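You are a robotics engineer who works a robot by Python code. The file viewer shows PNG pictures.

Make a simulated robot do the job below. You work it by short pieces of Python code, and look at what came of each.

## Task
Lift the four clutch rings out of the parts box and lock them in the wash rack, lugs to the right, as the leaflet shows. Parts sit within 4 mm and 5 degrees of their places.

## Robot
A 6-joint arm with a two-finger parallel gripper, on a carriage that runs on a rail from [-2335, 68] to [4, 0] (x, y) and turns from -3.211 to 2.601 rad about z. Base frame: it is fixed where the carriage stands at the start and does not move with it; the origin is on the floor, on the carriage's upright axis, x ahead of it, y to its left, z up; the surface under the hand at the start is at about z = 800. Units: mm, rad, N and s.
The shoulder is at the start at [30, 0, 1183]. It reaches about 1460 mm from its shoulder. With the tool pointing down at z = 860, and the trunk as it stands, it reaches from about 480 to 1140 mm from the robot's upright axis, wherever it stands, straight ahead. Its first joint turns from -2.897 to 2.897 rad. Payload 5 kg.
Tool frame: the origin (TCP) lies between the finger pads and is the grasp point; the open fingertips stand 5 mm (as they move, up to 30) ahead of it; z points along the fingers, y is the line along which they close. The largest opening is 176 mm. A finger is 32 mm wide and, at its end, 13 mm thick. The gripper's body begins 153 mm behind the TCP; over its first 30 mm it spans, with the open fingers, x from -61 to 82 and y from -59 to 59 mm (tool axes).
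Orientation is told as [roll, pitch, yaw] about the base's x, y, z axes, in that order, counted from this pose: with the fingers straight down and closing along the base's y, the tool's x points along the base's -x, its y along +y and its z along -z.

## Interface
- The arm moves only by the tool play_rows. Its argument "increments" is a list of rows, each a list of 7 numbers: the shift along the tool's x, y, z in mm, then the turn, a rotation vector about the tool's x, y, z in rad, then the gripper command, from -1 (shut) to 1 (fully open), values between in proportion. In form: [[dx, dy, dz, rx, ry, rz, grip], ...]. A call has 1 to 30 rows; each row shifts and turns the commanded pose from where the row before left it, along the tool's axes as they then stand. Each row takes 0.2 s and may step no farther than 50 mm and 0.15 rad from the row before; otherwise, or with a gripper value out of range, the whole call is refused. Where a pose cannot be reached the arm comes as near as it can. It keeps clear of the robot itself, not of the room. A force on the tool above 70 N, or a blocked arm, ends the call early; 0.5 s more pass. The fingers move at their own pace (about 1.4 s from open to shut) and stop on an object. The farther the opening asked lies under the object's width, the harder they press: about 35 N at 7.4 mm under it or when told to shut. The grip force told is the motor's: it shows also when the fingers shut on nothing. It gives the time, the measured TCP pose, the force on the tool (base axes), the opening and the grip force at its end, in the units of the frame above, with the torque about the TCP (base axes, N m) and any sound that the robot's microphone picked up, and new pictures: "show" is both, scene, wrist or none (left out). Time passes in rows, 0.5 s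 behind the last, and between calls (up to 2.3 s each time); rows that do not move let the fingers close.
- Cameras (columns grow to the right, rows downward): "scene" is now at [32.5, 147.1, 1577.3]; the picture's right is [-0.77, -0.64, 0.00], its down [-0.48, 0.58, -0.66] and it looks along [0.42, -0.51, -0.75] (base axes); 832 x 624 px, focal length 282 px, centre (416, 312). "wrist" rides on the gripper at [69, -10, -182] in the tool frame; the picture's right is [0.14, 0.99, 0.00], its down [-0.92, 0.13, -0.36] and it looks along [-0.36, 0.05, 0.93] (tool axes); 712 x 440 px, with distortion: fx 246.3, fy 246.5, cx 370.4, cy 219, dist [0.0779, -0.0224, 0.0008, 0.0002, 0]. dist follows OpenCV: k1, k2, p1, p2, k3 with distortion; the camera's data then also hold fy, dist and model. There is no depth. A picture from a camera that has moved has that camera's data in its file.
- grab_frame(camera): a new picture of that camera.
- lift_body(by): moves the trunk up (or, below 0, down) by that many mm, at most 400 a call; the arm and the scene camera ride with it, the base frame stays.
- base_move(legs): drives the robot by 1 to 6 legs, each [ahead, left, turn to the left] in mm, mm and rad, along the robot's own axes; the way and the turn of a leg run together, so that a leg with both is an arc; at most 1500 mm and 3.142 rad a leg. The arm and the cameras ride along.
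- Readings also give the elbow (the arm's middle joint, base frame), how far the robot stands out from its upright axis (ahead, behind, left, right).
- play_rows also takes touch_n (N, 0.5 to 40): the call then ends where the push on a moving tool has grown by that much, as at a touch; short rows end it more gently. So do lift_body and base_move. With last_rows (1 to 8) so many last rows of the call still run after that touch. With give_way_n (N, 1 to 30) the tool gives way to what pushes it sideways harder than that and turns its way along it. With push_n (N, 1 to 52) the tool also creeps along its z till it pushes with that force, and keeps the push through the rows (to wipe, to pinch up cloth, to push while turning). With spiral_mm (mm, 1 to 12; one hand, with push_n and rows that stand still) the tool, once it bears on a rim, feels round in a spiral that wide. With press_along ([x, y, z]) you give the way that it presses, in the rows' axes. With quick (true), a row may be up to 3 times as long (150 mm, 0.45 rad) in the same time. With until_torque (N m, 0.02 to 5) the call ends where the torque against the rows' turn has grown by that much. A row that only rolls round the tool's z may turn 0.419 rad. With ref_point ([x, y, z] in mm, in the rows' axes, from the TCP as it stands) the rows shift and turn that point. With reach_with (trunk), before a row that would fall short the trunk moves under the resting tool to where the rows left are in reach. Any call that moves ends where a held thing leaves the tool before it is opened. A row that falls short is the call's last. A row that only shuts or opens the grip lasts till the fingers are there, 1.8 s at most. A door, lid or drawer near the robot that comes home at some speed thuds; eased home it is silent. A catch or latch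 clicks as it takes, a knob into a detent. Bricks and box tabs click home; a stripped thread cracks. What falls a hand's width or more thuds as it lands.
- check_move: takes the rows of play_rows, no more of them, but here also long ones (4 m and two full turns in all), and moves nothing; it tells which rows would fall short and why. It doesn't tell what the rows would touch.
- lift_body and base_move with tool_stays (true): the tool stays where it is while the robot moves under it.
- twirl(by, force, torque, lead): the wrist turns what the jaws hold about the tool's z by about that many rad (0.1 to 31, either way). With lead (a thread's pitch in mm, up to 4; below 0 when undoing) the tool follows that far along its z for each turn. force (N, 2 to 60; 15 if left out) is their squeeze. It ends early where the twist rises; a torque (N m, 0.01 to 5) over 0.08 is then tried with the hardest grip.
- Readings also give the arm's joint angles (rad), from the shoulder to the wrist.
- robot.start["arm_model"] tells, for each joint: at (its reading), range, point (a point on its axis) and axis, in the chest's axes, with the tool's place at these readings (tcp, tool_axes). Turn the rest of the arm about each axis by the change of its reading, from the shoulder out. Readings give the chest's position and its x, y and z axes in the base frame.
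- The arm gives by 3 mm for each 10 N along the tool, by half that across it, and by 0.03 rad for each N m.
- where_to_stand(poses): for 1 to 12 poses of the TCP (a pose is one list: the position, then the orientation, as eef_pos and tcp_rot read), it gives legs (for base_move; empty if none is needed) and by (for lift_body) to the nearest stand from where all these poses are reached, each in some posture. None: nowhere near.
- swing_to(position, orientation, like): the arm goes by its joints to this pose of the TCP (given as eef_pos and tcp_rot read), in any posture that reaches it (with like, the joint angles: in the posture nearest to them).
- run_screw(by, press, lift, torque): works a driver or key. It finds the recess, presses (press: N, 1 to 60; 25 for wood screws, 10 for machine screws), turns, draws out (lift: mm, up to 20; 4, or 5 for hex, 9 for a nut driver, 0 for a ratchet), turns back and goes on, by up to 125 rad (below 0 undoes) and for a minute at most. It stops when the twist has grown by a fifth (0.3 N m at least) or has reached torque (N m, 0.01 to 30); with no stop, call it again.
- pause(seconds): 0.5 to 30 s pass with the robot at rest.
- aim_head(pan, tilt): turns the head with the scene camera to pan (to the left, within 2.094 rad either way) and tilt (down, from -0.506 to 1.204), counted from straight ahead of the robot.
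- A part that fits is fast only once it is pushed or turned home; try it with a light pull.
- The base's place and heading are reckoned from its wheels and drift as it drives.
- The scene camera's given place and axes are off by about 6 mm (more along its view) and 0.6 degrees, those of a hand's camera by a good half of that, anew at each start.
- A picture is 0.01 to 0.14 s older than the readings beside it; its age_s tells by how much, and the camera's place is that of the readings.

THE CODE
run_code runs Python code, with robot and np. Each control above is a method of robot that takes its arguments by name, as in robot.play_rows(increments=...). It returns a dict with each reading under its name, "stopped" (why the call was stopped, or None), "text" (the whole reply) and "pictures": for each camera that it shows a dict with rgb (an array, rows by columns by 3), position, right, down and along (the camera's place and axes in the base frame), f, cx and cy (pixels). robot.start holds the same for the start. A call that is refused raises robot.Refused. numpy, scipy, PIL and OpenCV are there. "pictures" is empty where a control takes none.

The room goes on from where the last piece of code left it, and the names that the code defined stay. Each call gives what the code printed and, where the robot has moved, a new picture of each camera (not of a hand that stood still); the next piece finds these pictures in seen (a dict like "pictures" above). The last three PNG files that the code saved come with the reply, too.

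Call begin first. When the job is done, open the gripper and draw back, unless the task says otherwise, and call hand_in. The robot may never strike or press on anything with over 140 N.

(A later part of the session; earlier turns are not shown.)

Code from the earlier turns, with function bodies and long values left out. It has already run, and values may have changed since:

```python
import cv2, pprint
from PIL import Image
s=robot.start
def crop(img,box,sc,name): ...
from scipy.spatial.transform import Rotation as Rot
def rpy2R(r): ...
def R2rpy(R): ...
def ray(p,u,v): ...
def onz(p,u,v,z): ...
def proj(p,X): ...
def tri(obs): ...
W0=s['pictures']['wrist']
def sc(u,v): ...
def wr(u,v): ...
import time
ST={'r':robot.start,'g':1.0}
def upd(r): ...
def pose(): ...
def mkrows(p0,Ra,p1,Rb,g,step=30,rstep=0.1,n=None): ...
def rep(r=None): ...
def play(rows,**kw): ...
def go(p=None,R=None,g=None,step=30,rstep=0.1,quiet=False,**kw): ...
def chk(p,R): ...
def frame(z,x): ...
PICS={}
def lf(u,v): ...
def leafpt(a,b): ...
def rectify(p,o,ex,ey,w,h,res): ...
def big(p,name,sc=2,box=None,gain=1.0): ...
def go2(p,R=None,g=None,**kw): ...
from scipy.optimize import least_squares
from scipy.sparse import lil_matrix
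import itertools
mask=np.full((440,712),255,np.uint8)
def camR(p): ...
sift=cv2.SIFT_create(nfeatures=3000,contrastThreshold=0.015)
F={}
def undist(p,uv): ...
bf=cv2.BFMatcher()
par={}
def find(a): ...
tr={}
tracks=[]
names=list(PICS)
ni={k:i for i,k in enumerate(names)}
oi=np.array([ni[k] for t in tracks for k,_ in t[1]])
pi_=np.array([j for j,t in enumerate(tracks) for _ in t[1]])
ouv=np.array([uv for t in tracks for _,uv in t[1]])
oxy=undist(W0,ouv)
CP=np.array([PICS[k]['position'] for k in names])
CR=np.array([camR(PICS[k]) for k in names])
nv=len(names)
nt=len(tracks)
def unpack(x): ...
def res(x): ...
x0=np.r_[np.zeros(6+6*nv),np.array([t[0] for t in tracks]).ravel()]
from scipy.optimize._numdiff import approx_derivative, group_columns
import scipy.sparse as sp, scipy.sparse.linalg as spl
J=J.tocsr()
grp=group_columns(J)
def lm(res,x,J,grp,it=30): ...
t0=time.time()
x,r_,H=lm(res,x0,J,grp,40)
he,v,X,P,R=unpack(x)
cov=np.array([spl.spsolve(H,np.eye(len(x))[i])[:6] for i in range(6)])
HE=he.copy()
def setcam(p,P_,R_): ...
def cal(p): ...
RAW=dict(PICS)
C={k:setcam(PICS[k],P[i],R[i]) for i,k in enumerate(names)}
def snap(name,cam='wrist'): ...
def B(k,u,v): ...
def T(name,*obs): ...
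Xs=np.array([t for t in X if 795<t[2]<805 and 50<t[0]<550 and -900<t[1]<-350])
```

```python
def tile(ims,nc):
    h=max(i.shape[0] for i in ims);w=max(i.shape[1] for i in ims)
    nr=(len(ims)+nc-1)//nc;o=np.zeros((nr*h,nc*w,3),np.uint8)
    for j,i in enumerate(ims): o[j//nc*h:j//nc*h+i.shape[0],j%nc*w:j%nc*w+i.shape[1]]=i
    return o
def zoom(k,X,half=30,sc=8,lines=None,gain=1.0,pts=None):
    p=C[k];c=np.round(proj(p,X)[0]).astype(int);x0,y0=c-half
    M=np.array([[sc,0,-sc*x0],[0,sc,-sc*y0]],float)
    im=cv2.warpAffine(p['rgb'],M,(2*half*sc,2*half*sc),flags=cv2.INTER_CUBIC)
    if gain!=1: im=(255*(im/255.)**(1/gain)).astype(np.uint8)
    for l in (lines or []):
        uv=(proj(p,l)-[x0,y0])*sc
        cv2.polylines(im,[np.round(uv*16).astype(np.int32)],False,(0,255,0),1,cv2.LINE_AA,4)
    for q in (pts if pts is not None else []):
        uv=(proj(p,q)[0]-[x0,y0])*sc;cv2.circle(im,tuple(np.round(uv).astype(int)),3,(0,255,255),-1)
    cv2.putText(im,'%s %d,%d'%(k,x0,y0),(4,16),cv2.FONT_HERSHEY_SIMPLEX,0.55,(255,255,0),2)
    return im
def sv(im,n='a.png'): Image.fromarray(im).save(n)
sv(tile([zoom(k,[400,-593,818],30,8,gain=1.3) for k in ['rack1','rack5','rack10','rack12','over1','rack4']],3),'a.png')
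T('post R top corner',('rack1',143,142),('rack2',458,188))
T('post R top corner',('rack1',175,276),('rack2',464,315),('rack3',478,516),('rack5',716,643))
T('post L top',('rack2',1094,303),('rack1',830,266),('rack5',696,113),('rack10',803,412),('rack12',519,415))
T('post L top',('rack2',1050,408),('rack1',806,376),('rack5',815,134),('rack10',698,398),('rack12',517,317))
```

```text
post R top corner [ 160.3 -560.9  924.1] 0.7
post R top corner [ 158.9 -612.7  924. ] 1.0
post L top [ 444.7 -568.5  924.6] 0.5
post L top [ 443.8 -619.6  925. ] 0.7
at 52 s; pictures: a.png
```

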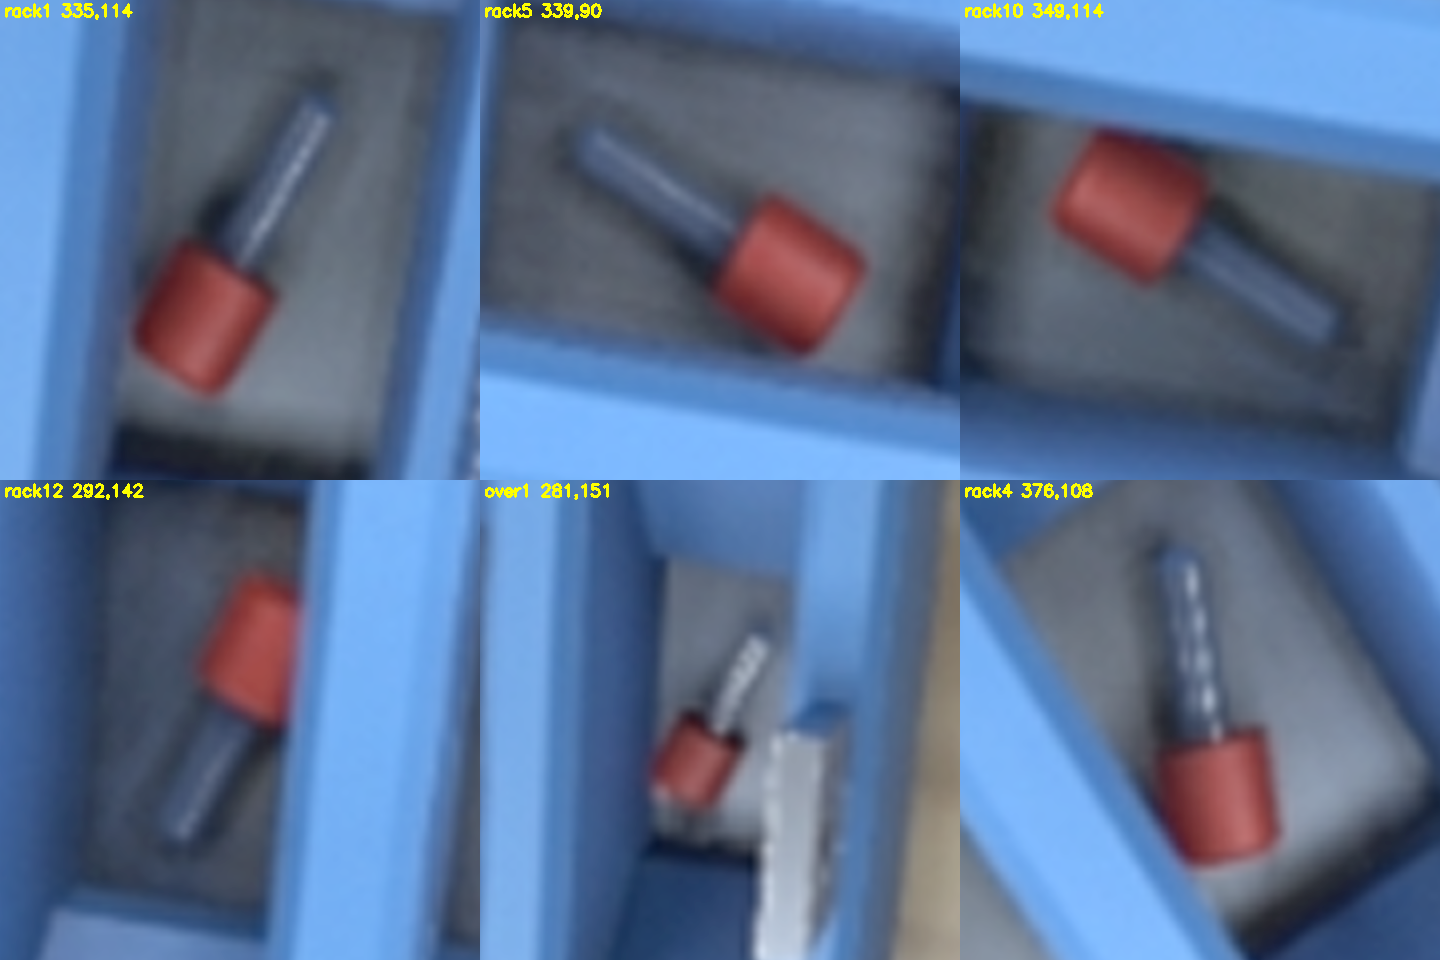

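```python
def Z(k,x0,y0,u,v,sc=8,w=480): return (C[k],x0+(u%w)/sc,y0+(v%w)/sc)
def TZ(n,*o):
    X,e=tri([Z(*q) for q in o]);print(n,X.round(1),np.abs(e).max());return X
hc=TZ('head c',('rack1',335,114,205,317),('rack5',339,90,788,274),('rack10',349,114,1130,205),('over1',281,151,697,761),('rack4',376,108,1218,795))
tp=TZ('tip',('rack1',335,114,322,90),('rack5',339,90,578,138),('rack10',349,114,1340,332),('over1',281,151,764,625),('rack4',376,108,1178,548),('rack12',292,142,176,845))
print(np.linalg.norm(hc-tp),np.degrees(np.arctan2(tp[0]-hc[0],tp[1]-hc[1])))
# rack frame
yawR=np.arctan2(-568.5-619.6+560.9+612.7,444.7+443.8-160.3-158.9);print(np.degrees(yawR))
OR=np.array([(444.7+443.8+160.3+158.9)/4,(-568.5-619.6-560.9-612.7)/4,0]);print(OR)
def Rz(a): return Rot.from_rotvec([0,0,a]).as_matrix()
def rk(X): return np.array(X,float)@Rz(yawR).T+OR
def unrk(X): return (np.array(X,float)-OR)@Rz(yawR)
print(unrk(hc),unrk(tp))
def TR(n,*obs):
    X,e=tri([B(*o) for o in obs]);print(n,unrk(X).round(1),np.abs(e).max())
TR('div top near R',('rack1',199,15),('rack2',487,61),('rack3',503,308))
TR('div2 top near',('rack1',365,46),('rack2',638,95),('rack3',627,328))
TR('div2 top near b',('rack1',392,50),('rack2',672,98),('rack3',667,336))
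TR('div3 top near',('rack1',523,80),('rack2',793,125),('rack3',750,350))
TR('div4 top near',('rack1',682,112),('rack2',929,152),('rack3',865,372))
TR('div5 outer near',('rack1',853,146),('rack2',1097,179),('rack3',1013,395),('rack5',594,95))
TR('div5 outer far',('rack1',790,447),('rack5',910,158),('rack12',540,199),('rack10',606,368))
TR('V near low',('rack1',713,221),('rack10',810,337),('rack12',598,392))
TR('V near low 2',('rack1',785,232),('rack10',810,337),('rack12',598,392),('rack5',683,180))
TR('V far low 2',('rack1',763,355),('rack10',694,324),('rack12',610,280),('rack5',806,203))
TR('V near top 2',('rack1',806,147),('rack10',886,366),('rack12',580,460),('rack5',603,152))
TR('V far top 2',('rack1',757,426),('rack10',620,324),('rack12',596,213),('rack5',886,208))
TR('plate',('rack3',552,274),('over1',369,217),('rack1',326,40))
TR('plate',('rack3',964,345),('over1',683,277),('box2',460,206),('box3',329,312))
```

```text
head c [ 395.4 -605.1  819.6] 0.5
tip [ 410.6 -568.   817. ] 0.6
40.16174770740548 22.23096170203956
-1.4590009214314084
[ 301.925 -590.425    0.   ]
[ 93.84  -12.308 819.566] [108.054  25.165 816.983]
div top near R [-146.5   80.5  883.7] 0.6
div2 top near [-79.7  81.1 880.2] 0.2
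div2 top near b [-59.4  80.8 892. ] 3.4
div3 top near [ -7.3  80.6 885.9] 2.5
div4 top near [ 62.7  80.  880.6] 2.6
div5 outer near [148.   79.6 882.6] 2.1
div5 outer far [148.1 -80.3 881.6] 0.9
V near low [100.5  24.  908.8] 16.3
V near low 2 [125.5  39.2 822.8] 2.8
V far low 2 [126.4 -39.7 815.9] 1.1
V near top 2 [127.8  80.6 856.3] 1.3
V far top 2 [127.2 -79.8 855.5] 1.7
plate [-146.9   94.6  807.6] 0.8
plate [149.4  93.9 801.4] 0.9
at 52 s; pictures: none, as the robot has not moved
```

```python
def seg(a,b,n=12): return np.linspace(np.array(a,float),np.array(b,float),n)
def over(k,lines,sc=2,box=None,gain=1.0):
    p=C[k];x0,y0,x1,y1=box or (0,0,712,440)
    M=np.array([[sc,0,-sc*x0],[0,sc,-sc*y0]],float)
    im=cv2.warpAffine(p['rgb'],M,(int((x1-x0)*sc),int((y1-y0)*sc)),flags=cv2.INTER_CUBIC)
    if gain!=1: im=(255*(im/255.)**(1/gain)).astype(np.uint8)
    for l in lines:
        uv=(proj(p,l)-[x0,y0])*sc
        cv2.polylines(im,[np.round(uv*16).astype(np.int32)],False,(0,255,0),1,cv2.LINE_AA,4)
    return im
def racklines(pit=69.3,t=18,w=80,z1=874,z2=884,tt=8):
    L=[]
    for i in range(5):
        xc=(i-2)*pit
        for dx,z in [(-t/2,z1),(-tt/2,z2),(tt/2,z2),(t/2,z1)]: L.append(rk(seg([xc+dx,-w,z],[xc+dx,w,z])))
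        for y in (-w,w): L.append(rk([[xc-t/2,y,856],[xc-t/2,y,z1],[xc-tt/2,y,z2],[xc+tt/2,y,z2],[xc+t/2,y,z1],[xc+t/2,y,856]]))
    return L
sv(over('rack2',[],4,(220,10,570,250)),'a.png')
sv(over('rack1',[],4,(60,0,440,240)),'b.png')
sv(tile([zoom(k,rk([-137,0,905]),40,6,gain=1.2) for k in ['rack1','rack5','rack6']]+[zoom(k,rk([137,0,905]),40,6,gain=1.2) for k in ['rack2','rack9','start']],3),'c.png')
```

```text
at 52 s; pictures: a.png, b.png, c.png
```

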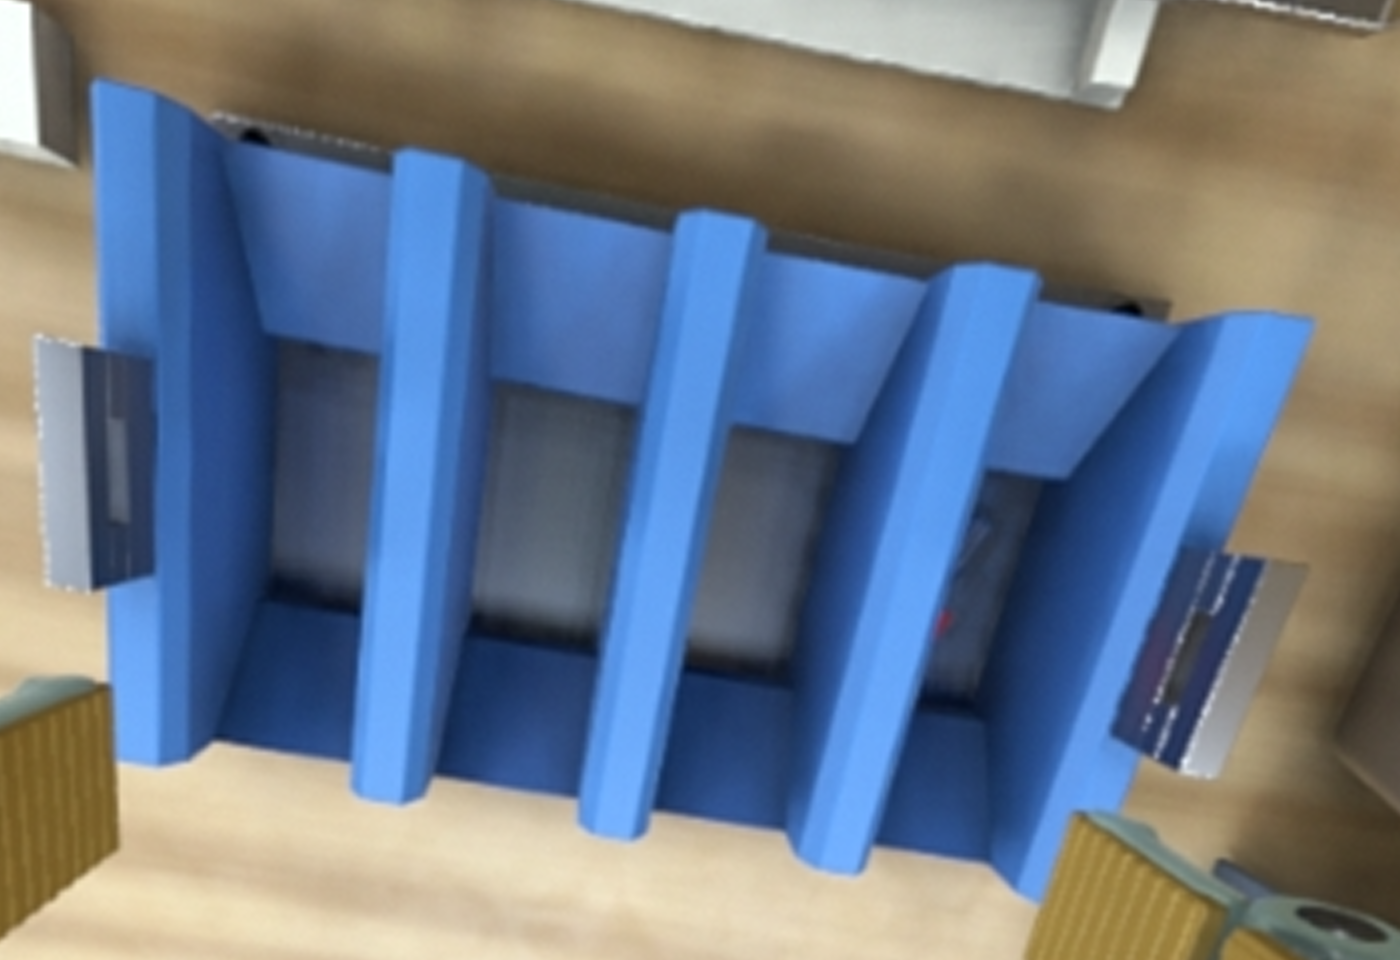

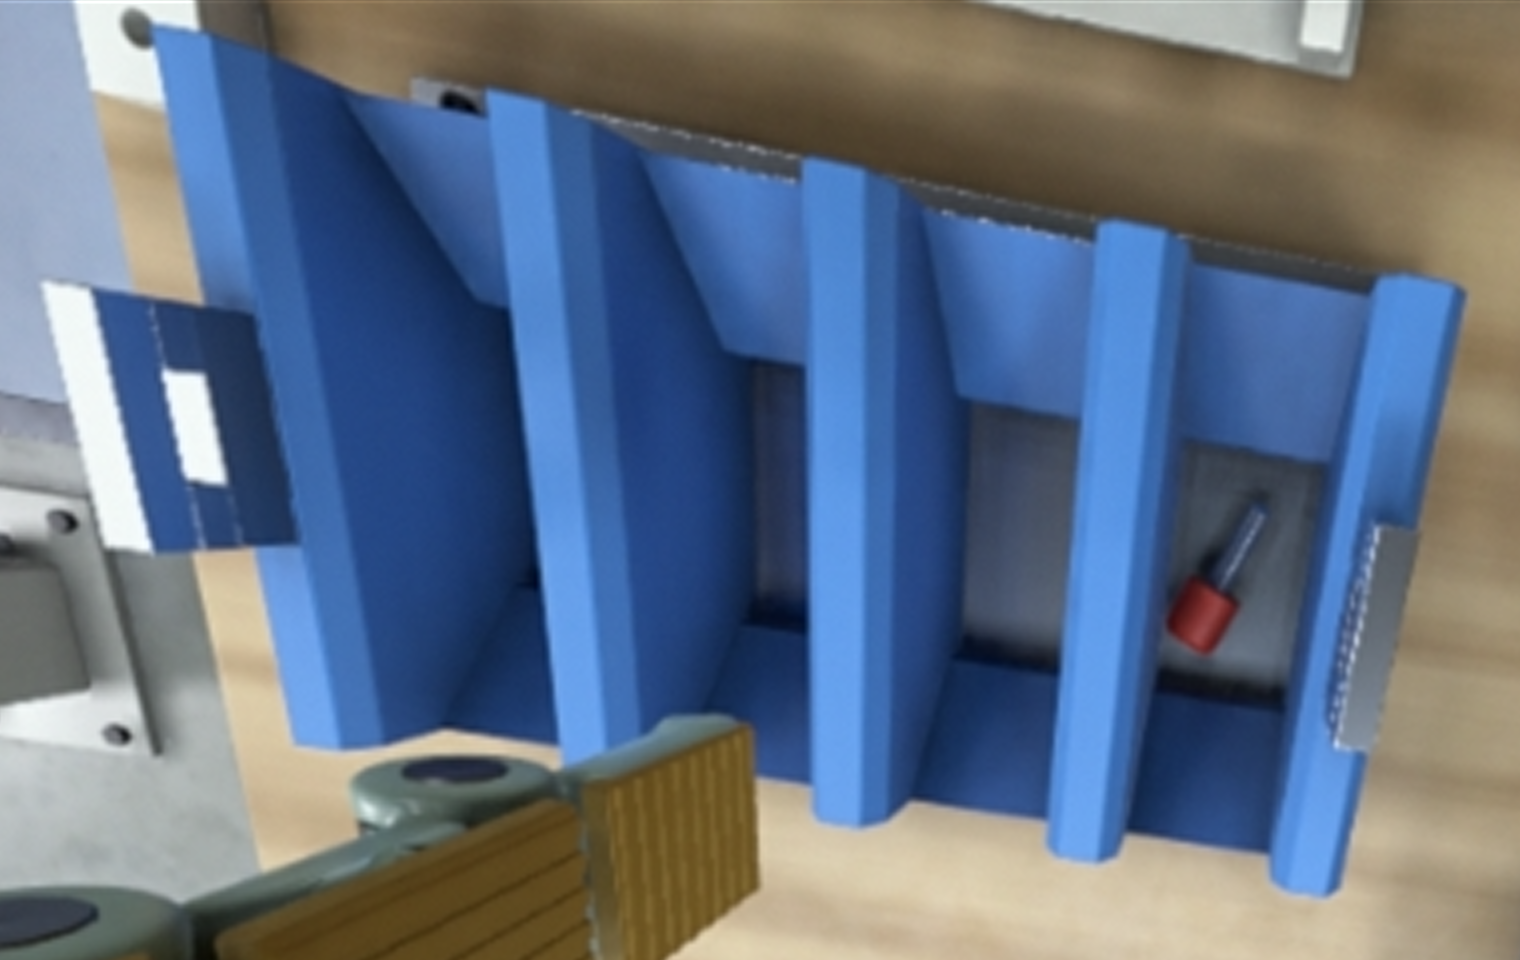

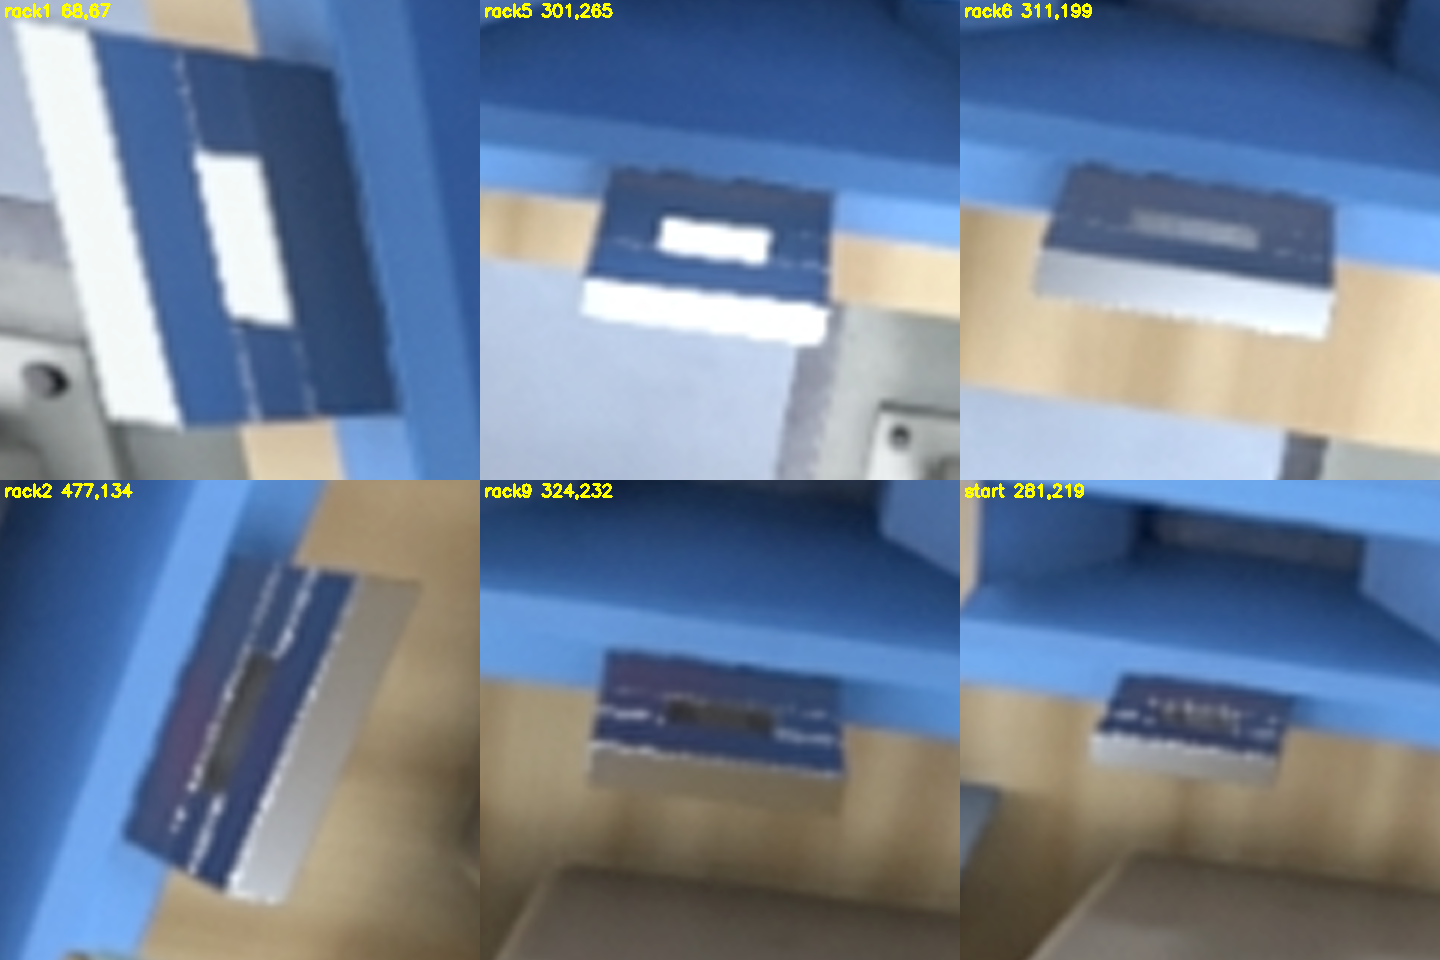

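```python
def onplane(p,u,v,X0,n):
    o,d=ray(p,u,v);return o+d*((np.array(X0)-o)@n)/(d@n)
ey_=Rz(yawR)[:,1];ex_=Rz(yawR)[:,0]
print('near face profile rack2')
for u,v in [(93,80),(155,91),(187,108),(226,143),(394,175),(394,158),(404,149),(462,157),(488,178),(494,201),(672,228),(679,213),(693,208),(751,216),(766,233),(765,252),(924,280),(940,273),(970,262),(1026,269),(1040,278),(1171,323),(1225,314),(1260,311),(1314,319)]:
    print((u,v),unrk(onplane(C['rack2'],220+u/4,10+v/4,rk([0,80,0]),ey_)).round(1))
print('far face profile rack1')
for u,v in [(294,744),(340,750),(382,745),(444,729),(813,822),(858,827),(890,819),(915,799),(1049,855),(1058,859),(1104,863),(1116,857),(1127,831),(1272,852),(1273,885),(1283,891),(1327,898),(1339,892)]:
    print((u,v),unrk(onplane(C['rack1'],60+u/4,v/4,rk([0,-80,0]),ey_)).round(1))
def Z6(k,x0,y0,u,v): return Z(k,x0,y0,u,v,6)
def TZ6(n,*o):
    X,e=tri([Z6(*q) for q in o]);print(n,unrk(X).round(1),np.abs(e).max());return X
TZ6('slot top near',('rack1',68,67,196,152),('rack5',301,265,657,250))
TZ6('slot top far',('rack1',68,67,232,318),('rack5',301,265,767,264))
TZ6('slot bot near',('rack1',68,67,259,157),('rack5',301,265,664,218))
TZ6('slot bot far',('rack1',68,67,293,326),('rack5',301,265,771,229))
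TZ6('post in top near',('rack1',68,67,92,34),('rack5',301,265,585,278),('rack6',311,199,1042,248))
TZ6('post in top far',('rack1',68,67,183,428),('rack5',301,265,829,308),('rack6',311,199,1333,289))
TZ6('post in bot near',('rack1',68,67,332,72),('rack5',301,265,614,168),('rack6',311,199,1072,164))
TZ6('post in bot far',('rack1',68,67,397,411),('rack5',301,265,833,192),('rack6',311,199,1335,202))
TZ6('L slot top near',('rack2',477,134,274,657),('rack9',324,232,773,735))
TZ6('L slot top far',('rack2',477,134,224,795),('rack9',324,232,665,721))
TZ6('L slot bot near',('rack2',477,134,252,652),('rack9',324,232,774,712))
TZ6('L slot bot far',('rack2',477,134,202,785),('rack9',324,232,668,700))
TZ6('L in top near',('rack2',477,134,358,574),('rack9',324,232,845,775))
TZ6('L in top far',('rack2',477,134,228,893),('rack9',324,232,591,745))
```

```text
near face profile rack2
(93, 80) [-144.6   80.   888.4]
(155, 91) [-130.2   80.   891.1]
(187, 108) [-126.8   80.   881.9]
(226, 143) [-127.6   80.   853.6]
(394, 175) [-83.7  80.  859. ]
(394, 158) [-80.2  80.  877.5]
(404, 149) [-75.8  80.  888.4]
(462, 157) [-62.   80.  892.5]
(488, 178) [-57.6  80.  877.5]
(494, 201) [-58.5  80.  853.1]
(672, 228) [-11.2  80.  863.8]
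(679, 213) [-10.7  80.  881.4]
(693, 208) [ -8.  80. 889.]
(751, 216) [  5.5  80.  892.1]
(766, 233) [ 11.4  80.  878.1]
(765, 252) [ 14.6  80.  856.5]
(924, 280) [ 57.9  80.  857.8]
(940, 273) [ 58.5  80.  869.3]
(970, 262) [ 60.1  80.  886.6]
(1026, 269) [ 72.9  80.  889.3]
(1040, 278) [ 79.1  80.  882.7]
(1171, 323) [126.6  80.  856.7]
(1225, 314) [128.9  80.  877.5]
(1260, 311) [132.   80.  886.6]
(1314, 319) [144.8  80.  887.5]
far face profile rack1
(294, 744) [-144.8  -80.   887.6]
(340, 750) [-133.7  -80.   887.1]
(382, 745) [-129.6  -80.   878.5]
(444, 729) [-128.6  -80.   857.2]
(813, 822) [ -7.2 -80.  889.4]
(858, 827) [  5.  -80.  888.1]
(890, 819) [ 10.6 -80.  877.8]
(915, 799) [ 11.4 -80.  856.5]
(1049, 855) [ 60.3 -80.  888.2]
(1058, 859) [ 63.4 -80.  890.3]
(1104, 863) [ 76.7 -80.  888.1]
(1116, 857) [ 79.4 -80.  881.7]
(1127, 831) [ 79.9 -80.  856.8]
(1272, 852) [128.1 -80.  856.1]
(1273, 885) [127.8 -80.  885.7]
(1283, 891) [130.7 -80.  889.4]
(1327, 898) [144.1 -80.  889.8]
(1339, 892) [148.3 -80.  883.5]
slot top near [-130.4   12.4  916.5] 0.6
slot top far [-140.6  -11.6  905.5] 0.1
slot bot near [-131.1   12.5  906.1] 0.1
slot bot far [-129.3  -11.   907.9] 0.4
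post in top near [-134.2   26.   923.3] 0.8
post in top far [-133.4  -25.2  924.1] 0.6
post in bot near [-133.1   26.2  889.2] 0.7
post in bot far [-133.2  -25.   888.4] 0.4
L slot top near [134.   11.3 912.1] 0.4
L slot top far [132.9 -11.4 914.5] 0.0
L slot bot near [133.6  11.3 905.2] 0.3
L slot bot far [132.8 -11.3 907.3] 0.3
L in top near [134.1  25.7 923.1] 0.0
L in top far [132.7 -25.4 925.9] 0.1
at 52 s; pictures: none, as the robot has not moved
```

```python
sv(over('box2',[],7,(300,50,485,235),gain=1.3),'a.png')
sv(over('box1',[],6,(125,20,340,215),gain=1.3),'b.png')
sv(over('rack1',[],7,(510,0,712,205),gain=1.3),'c.png')
```

```text
at 52 s; pictures: a.png, b.png, c.png
```

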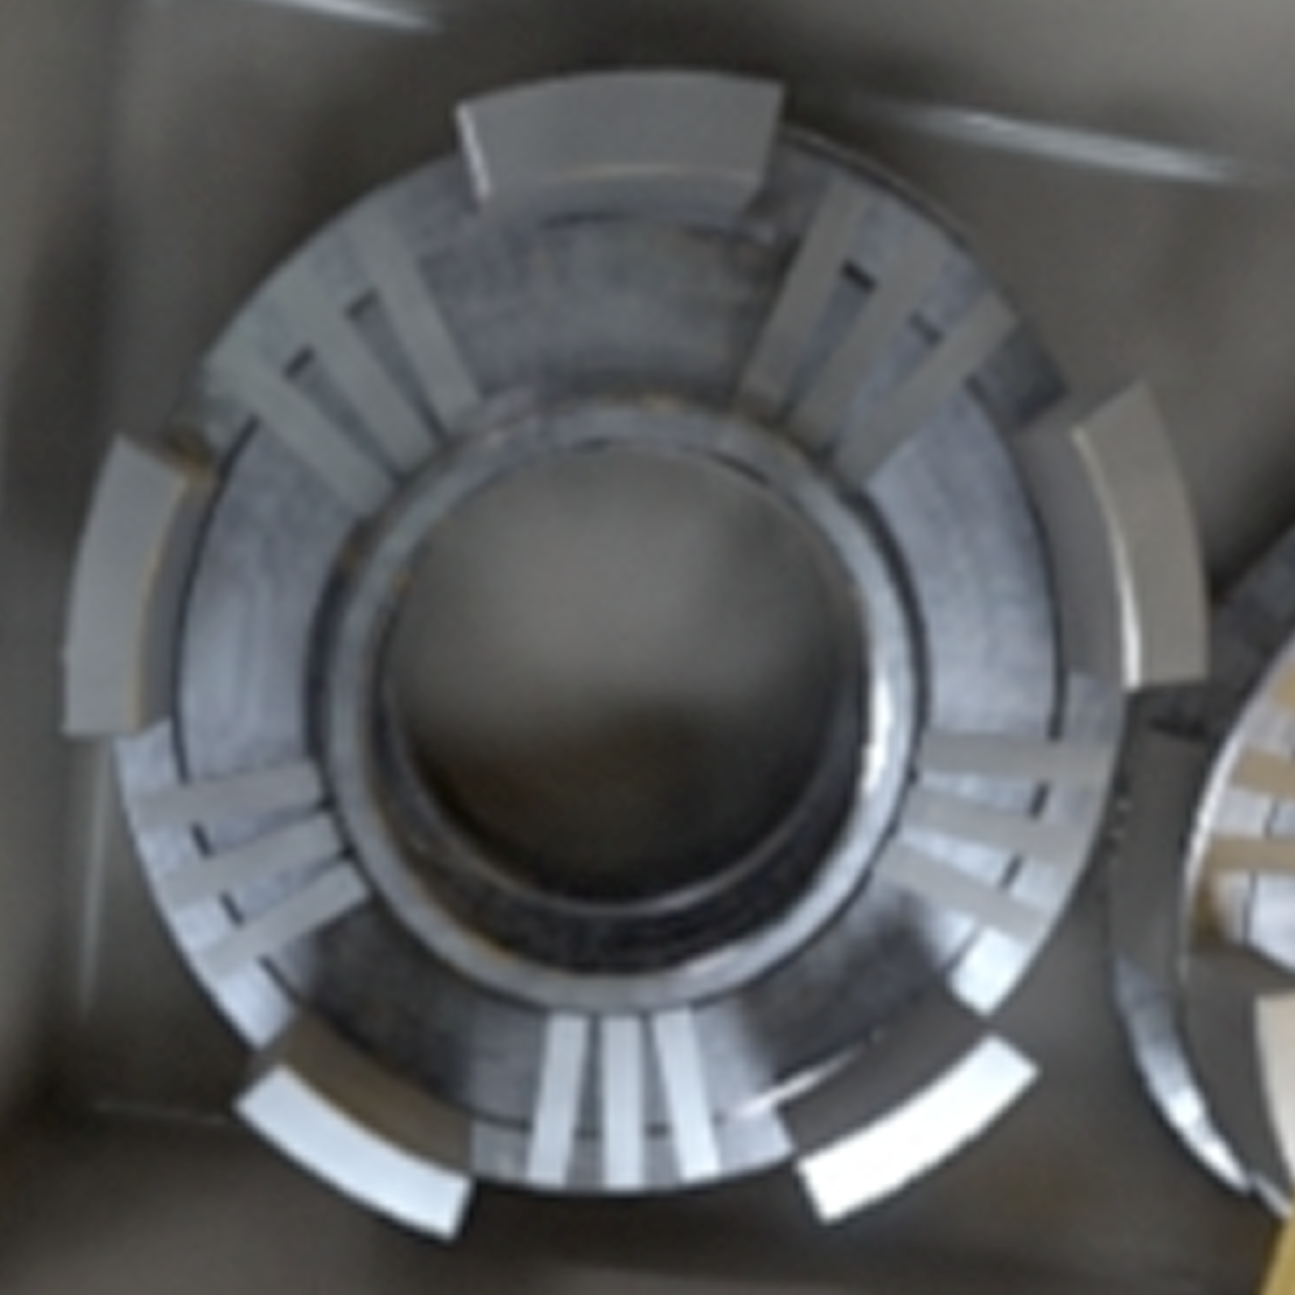

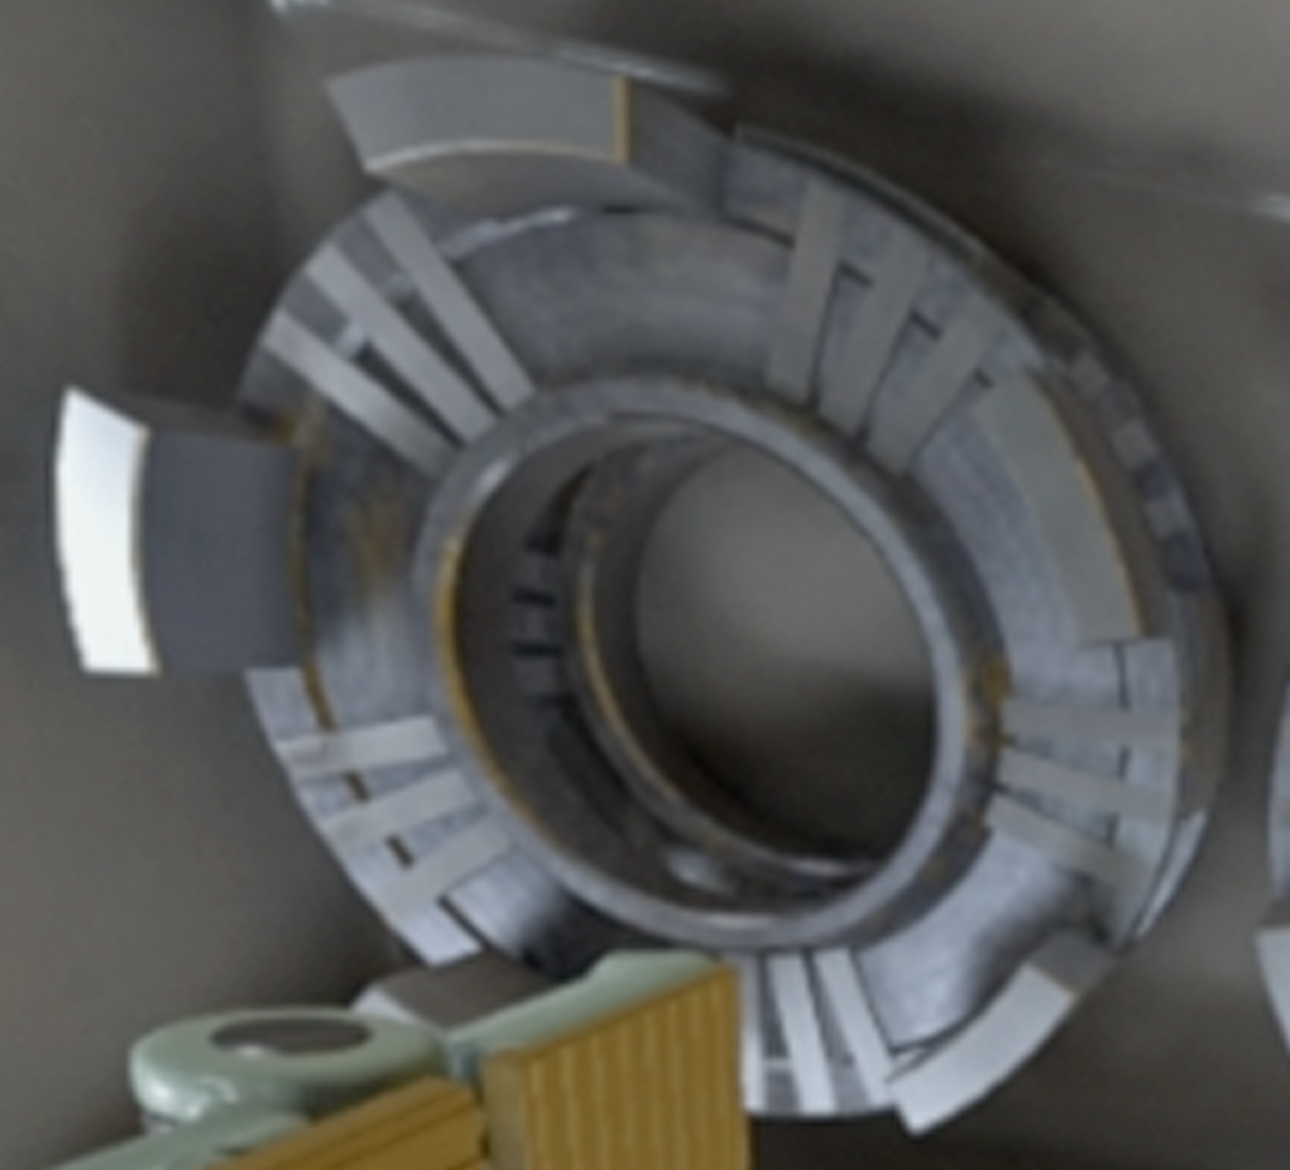

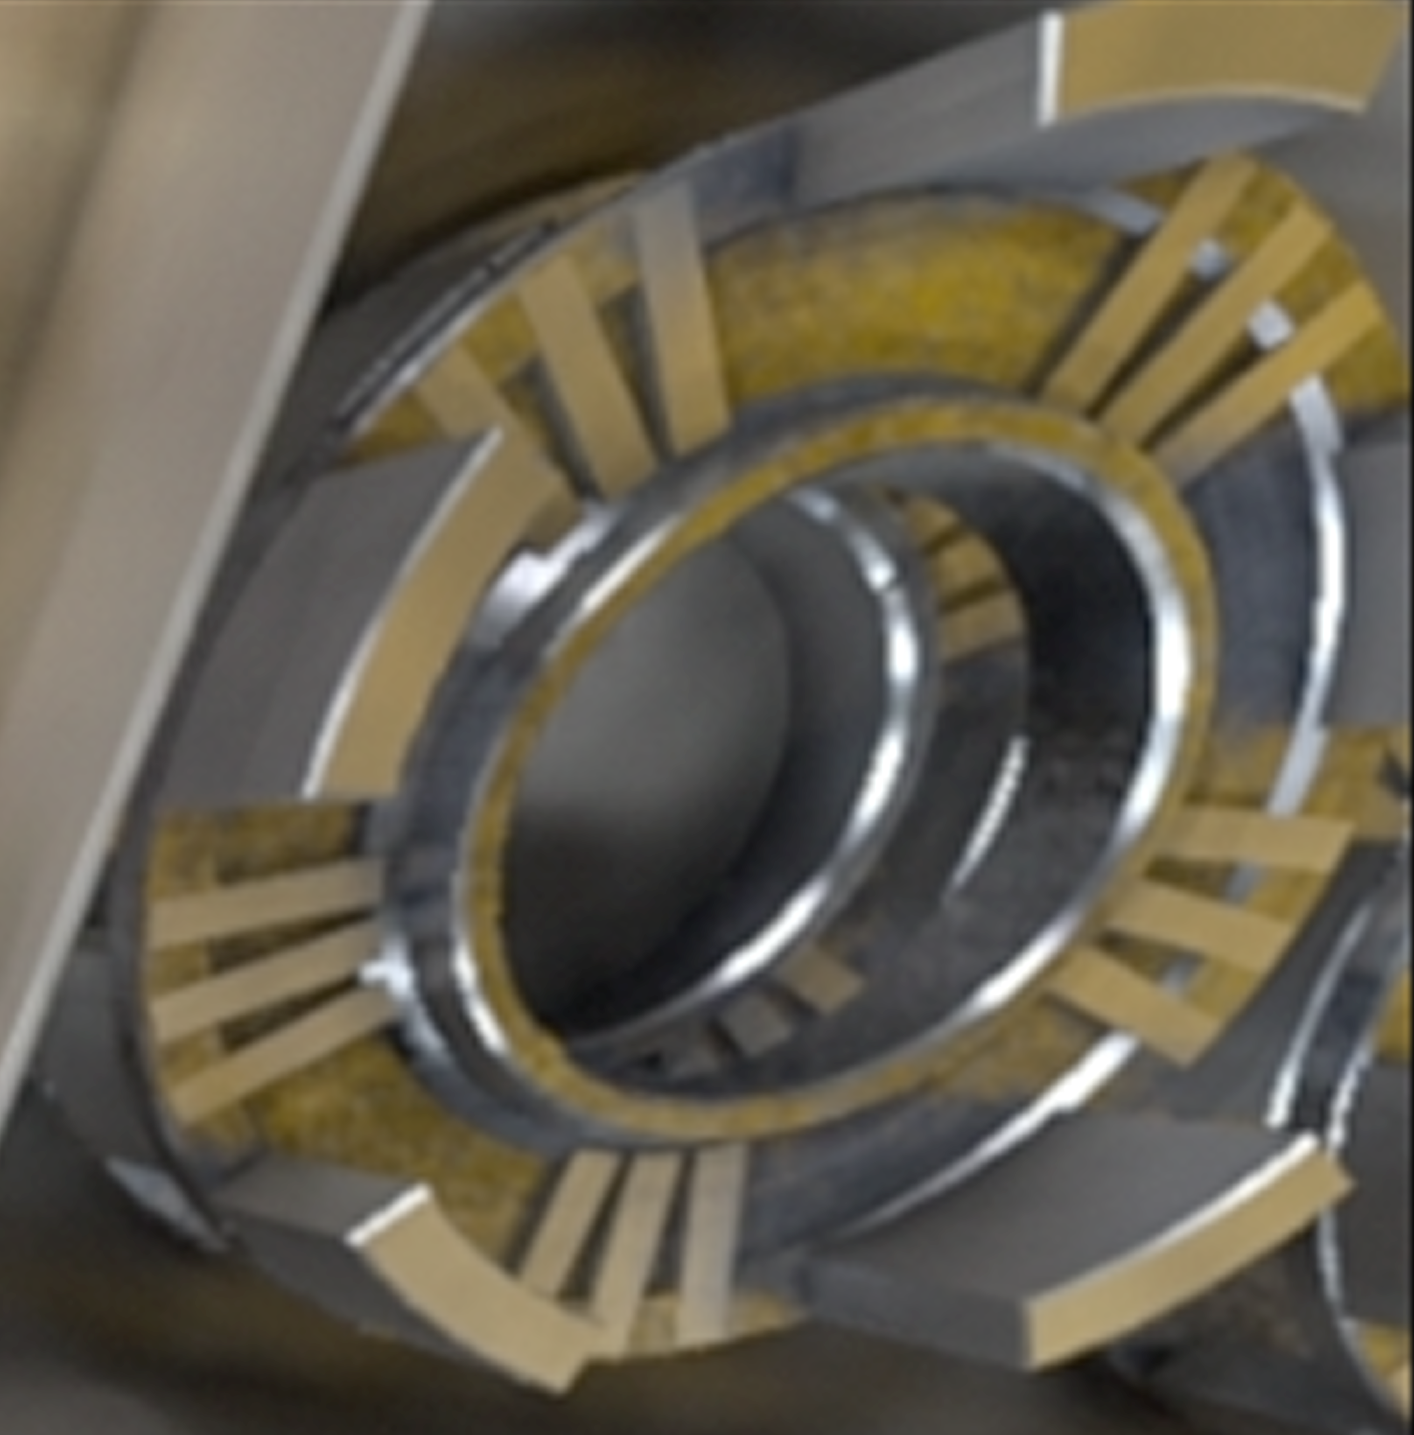

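```python
def pk(k,x0,y0,sc,pts): return [(k,x0+u/sc,y0+v/sc) for u,v in pts]
lug=pk('box2',300,50,7,[(458,105),(784,86),(1143,381),(1075,430),(1209,677),(1127,688),(1038,1070),(993,1035),(826,1224),(797,1164),(455,1241),(473,1181),(235,1105),(279,1067),(65,733),(138,733),(119,434),(186,478)])\
 +pk('box1',125,20,6,[(328,82),(367,173),(625,75),(627,165),(70,386),(147,428),(85,671),(158,675),(1140,640),(1077,992),(1030,963),(916,1136),(886,1083)])\
 +pk('rack1',510,0,7,[(1043,14),(1041,126),(1365,110),(500,425),(304,797),(350,1240),(424,1187),(565,1394),(1030,1366),(1030,1302),(1354,1185),(1313,1135)])
def lugcorners(cx,cy,z,ph,Ro,Ri,ha):
    return np.array([[cx+r*np.cos(ph+i*2*np.pi/5+s_*ha),cy+r*np.sin(ph+i*2*np.pi/5+s_*ha),z] for i in range(5) for s_ in(-1,1) for r in (Ro,Ri)])
def f(x):
    cs_=lugcorners(*x);o=[]
    for k,u,v in lug:
        d=proj(C[k],cs_)-[u,v];o+=list(d[np.argmin((d**2).sum(1))])
    return np.array(o)
X0=[onz(C[k],u,v,890) for k,u,v in lug[:18]];c0=np.mean(X0,0);print(c0)
o=least_squares(f,[c0[0],c0[1],890,np.radians(95),80,68,0.25],loss='soft_l1');print(o.x,np.degrees(o.x[[3,6]]),np.abs(o.fun).max(),o.fun.std())
RA=o.x.copy()
def circfit(name,pts,z0,r0):
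    def f(x):
        return np.array([np.linalg.norm(onz(C[k],u,v,x[0])[:2]-RA[:2])-x[1] for k,u,v in pts])
    o=least_squares(f,[z0,r0]);print(name,o.x,o.fun.round(1))
circfit('hub top inner',pk('box2',300,50,7,[(620,975),(375,700),(868,700),(620,440)])+pk('box1',125,20,6,[(458,600),(750,915),(938,700),(640,412)])+pk('rack1',510,0,7,[(503,900),(700,1100),(1185,650),(950,440)]),870,37)
circfit('hub top outer',pk('box2',300,50,7,[(620,1008),(328,700),(915,700),(620,400)])+pk('box1',125,20,6,[(425,600),(750,947),(975,700),(660,380)])+pk('rack1',510,0,7,[(465,900),(700,1137),(1217,650),(960,400)]),870,44)
circfit('flange top outer',pk('box2',300,50,7,[(620,1192),(165,910),(1090,860),(290,255),(920,210)])+pk('box1',125,20,6,[(325,830),(800,1115),(1178,750),(300,265)])+pk('rack1',510,0,7,[(145,930),(690,1353),(1290,930),(1320,215),(540,265)]),860,80)
circfit('bore bottom',pk('rack1',510,0,7,[(1030,680),(985,545)])+pk('box1',125,20,6,[(515,600),(525,690)]),850,37)
circfit('lower hub inner',pk('rack1',510,0,7,[(895,650),(780,930)])+pk('box1',125,20,6,[(598,600),(700,820)])+pk('box2',300,50,7,[(620,905)]),830,37)
circfit('lower bore bottom',pk('rack1',510,0,7,[(790,680),(720,900)])+pk('box1',125,20,6,[(637,600),(700,450)]),810,37)
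```

```text
[ 671.19  -535.642  890.   ]
[ 669.37  -526.889  892.077    1.752   89.564   78.208    0.252] [100.403  14.433] 1.018320105745829 0.37023848358246414
hub top inner [869.361  43.871] [-0.8 -1.9 -1.6  0.8 -1.6 -0.8  0.7  1.6  0.3 -0.1  1.8  1.5]
hub top outer [868.514  49.969] [-0.5  0.1  0.3  0.5 -1.7 -0.3  1.4  0.7 -1.1 -0.4  0.7  0.3]
flange top outer [858.426  89.163] [ 0.5 -0.4  0.9  0.5  0.6 -1.  -0.2 -0.8  0.7 -0.4  0.8 -1.   0.  -0.4]
bore bottom [851.064  42.782] [-0.1  0.3 -0.  -0.2]
lower hub inner [836.529  36.4  ] [ 1.7 -1.  -0.9 -0.9  1.2]
lower bore bottom [805.631  46.837] [ 0.9  0.6 -4.   2.5]
at 52 s; pictures: none, as the robot has not moved
```

```python
go([330,-560,1200],rpy2R([0,0,0]),quiet=True)
chk([430,-200,1430],rpy2R([0,0,-0.3]))
go([430,-200,1430],rpy2R([0,0,-0.3]))
chk([340,40,1450],rpy2R([0,0,-0.33]))
```

```text
would fall short: row 9, 10, 11, 12 (row 9: the arm would meet the robot's body; short by 28.0 mm and 0.017 rad; no clear posture reaches the last pose from here; it does with the tool turned by [0.07, 0.244, 0.0] rad about the base axes; with reach_with the robot looks for a place from which the rows are in reach)
t 58.0 pos [397.2, -314.9, 1358.0] rot [-0.001, -0.003, -0.201] F [-0.1, -0.8, -0.4] T [0.08, -0.01, -0.02] op 175.8 gf 0.2 q [0.71, -0.017, 0.0, 1.99, 0.0, 1.168, -0.51] stop None
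   > out of reach, approached as far as the arm can: row 11 (row 11: the arm would meet the robot's body; short by 23.0 mm and 0.017 rad)
   > joints allow a turn about the tool's z of: [3.491, -2.443]
would fall short: row 1, 2, 3, 4, 5, 6, 7, 8, 9, 10, 11, 12 (row 1: the arm would meet the robot's body; short by 31.0 mm and 0.017 rad; another posture of the arm reaches the last pose; with reach_with the robot looks for a place from which the rows are in reach)
at 58 s; pictures: scene, wrist
```

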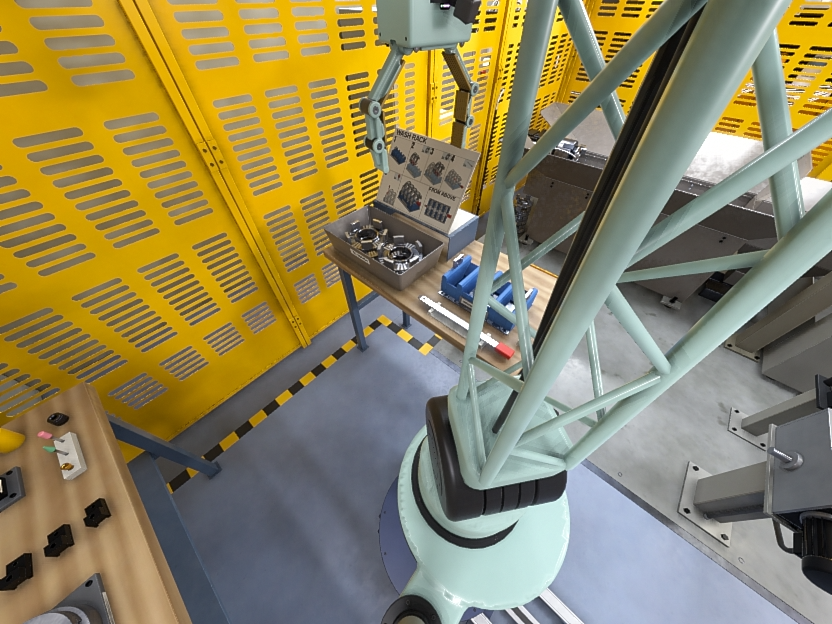

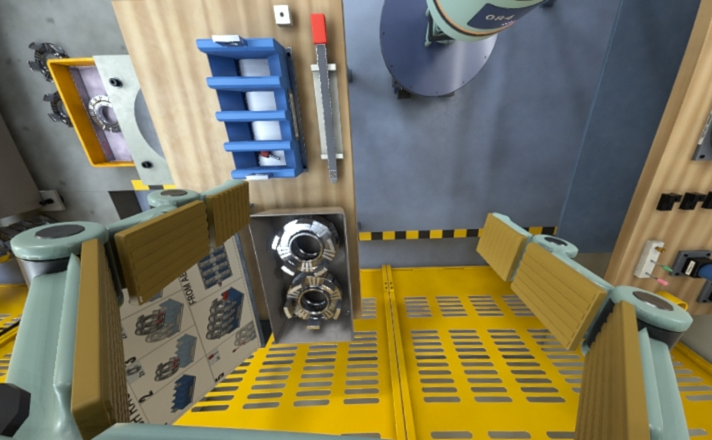

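```python
go2([430,-300,1370],rpy2R([0,0,-0.85]))
r=robot.aim_head(pan=-1.6,tilt=0.45)
def grip(g,n=1):
    r=play([[0,0,0,0,0,0,g]]*n);return r
def gw(w): return w/88.-1
ims=[]
for w in (176,100,55,20,0):
    grip(gw(w));grip(gw(w));p=snap('g%d'%w,'scene');snap('gw%d'%w)
    t,Rr=pose();print(w,ST['r']['opening'],proj(p,t))
    im=rectify(p,t+Rr@[15,130,-200],-Rr[:,1],Rr[:,2],260,250,0.55)
    for y in range(-120,121,20):
        u=int((130-y)/.55);cv2.line(im,(u,0),(u,6),(255,0,0),1)
    for z in range(-200,41,20):
        v=int((z+200)/.55);cv2.line(im,(0,v),(8,v),(255,0,0),1);cv2.putText(im,str(z),(10,v+4),0,0.35,(255,0,0),1)
    ims.append(im)
sv(tile(ims,3),'a.png')
sv(tile([C['gw%d'%w]['rgb'] for w in (100,55,20,0)],2),'b.png')
```

```text
pos [430.7, -298.8, 1369.1] rot [-0.001, -0.004, -0.843] F [-0.2, -1.1, 0.5] op 175.8 q [0.641, 0.0, 0.0, 1.946, -0.003, 1.192, 0.204] None
176 175.8 [[133.293 340.883]]
100 99.4 [[133.346 340.851]]
55 55.4 [[133.346 340.851]]
20 20.4 [[133.346 340.851]]
0 0.0 [[133.346 340.851]]
at 67 s; pictures: scene, wrist, a.png, b.png
```

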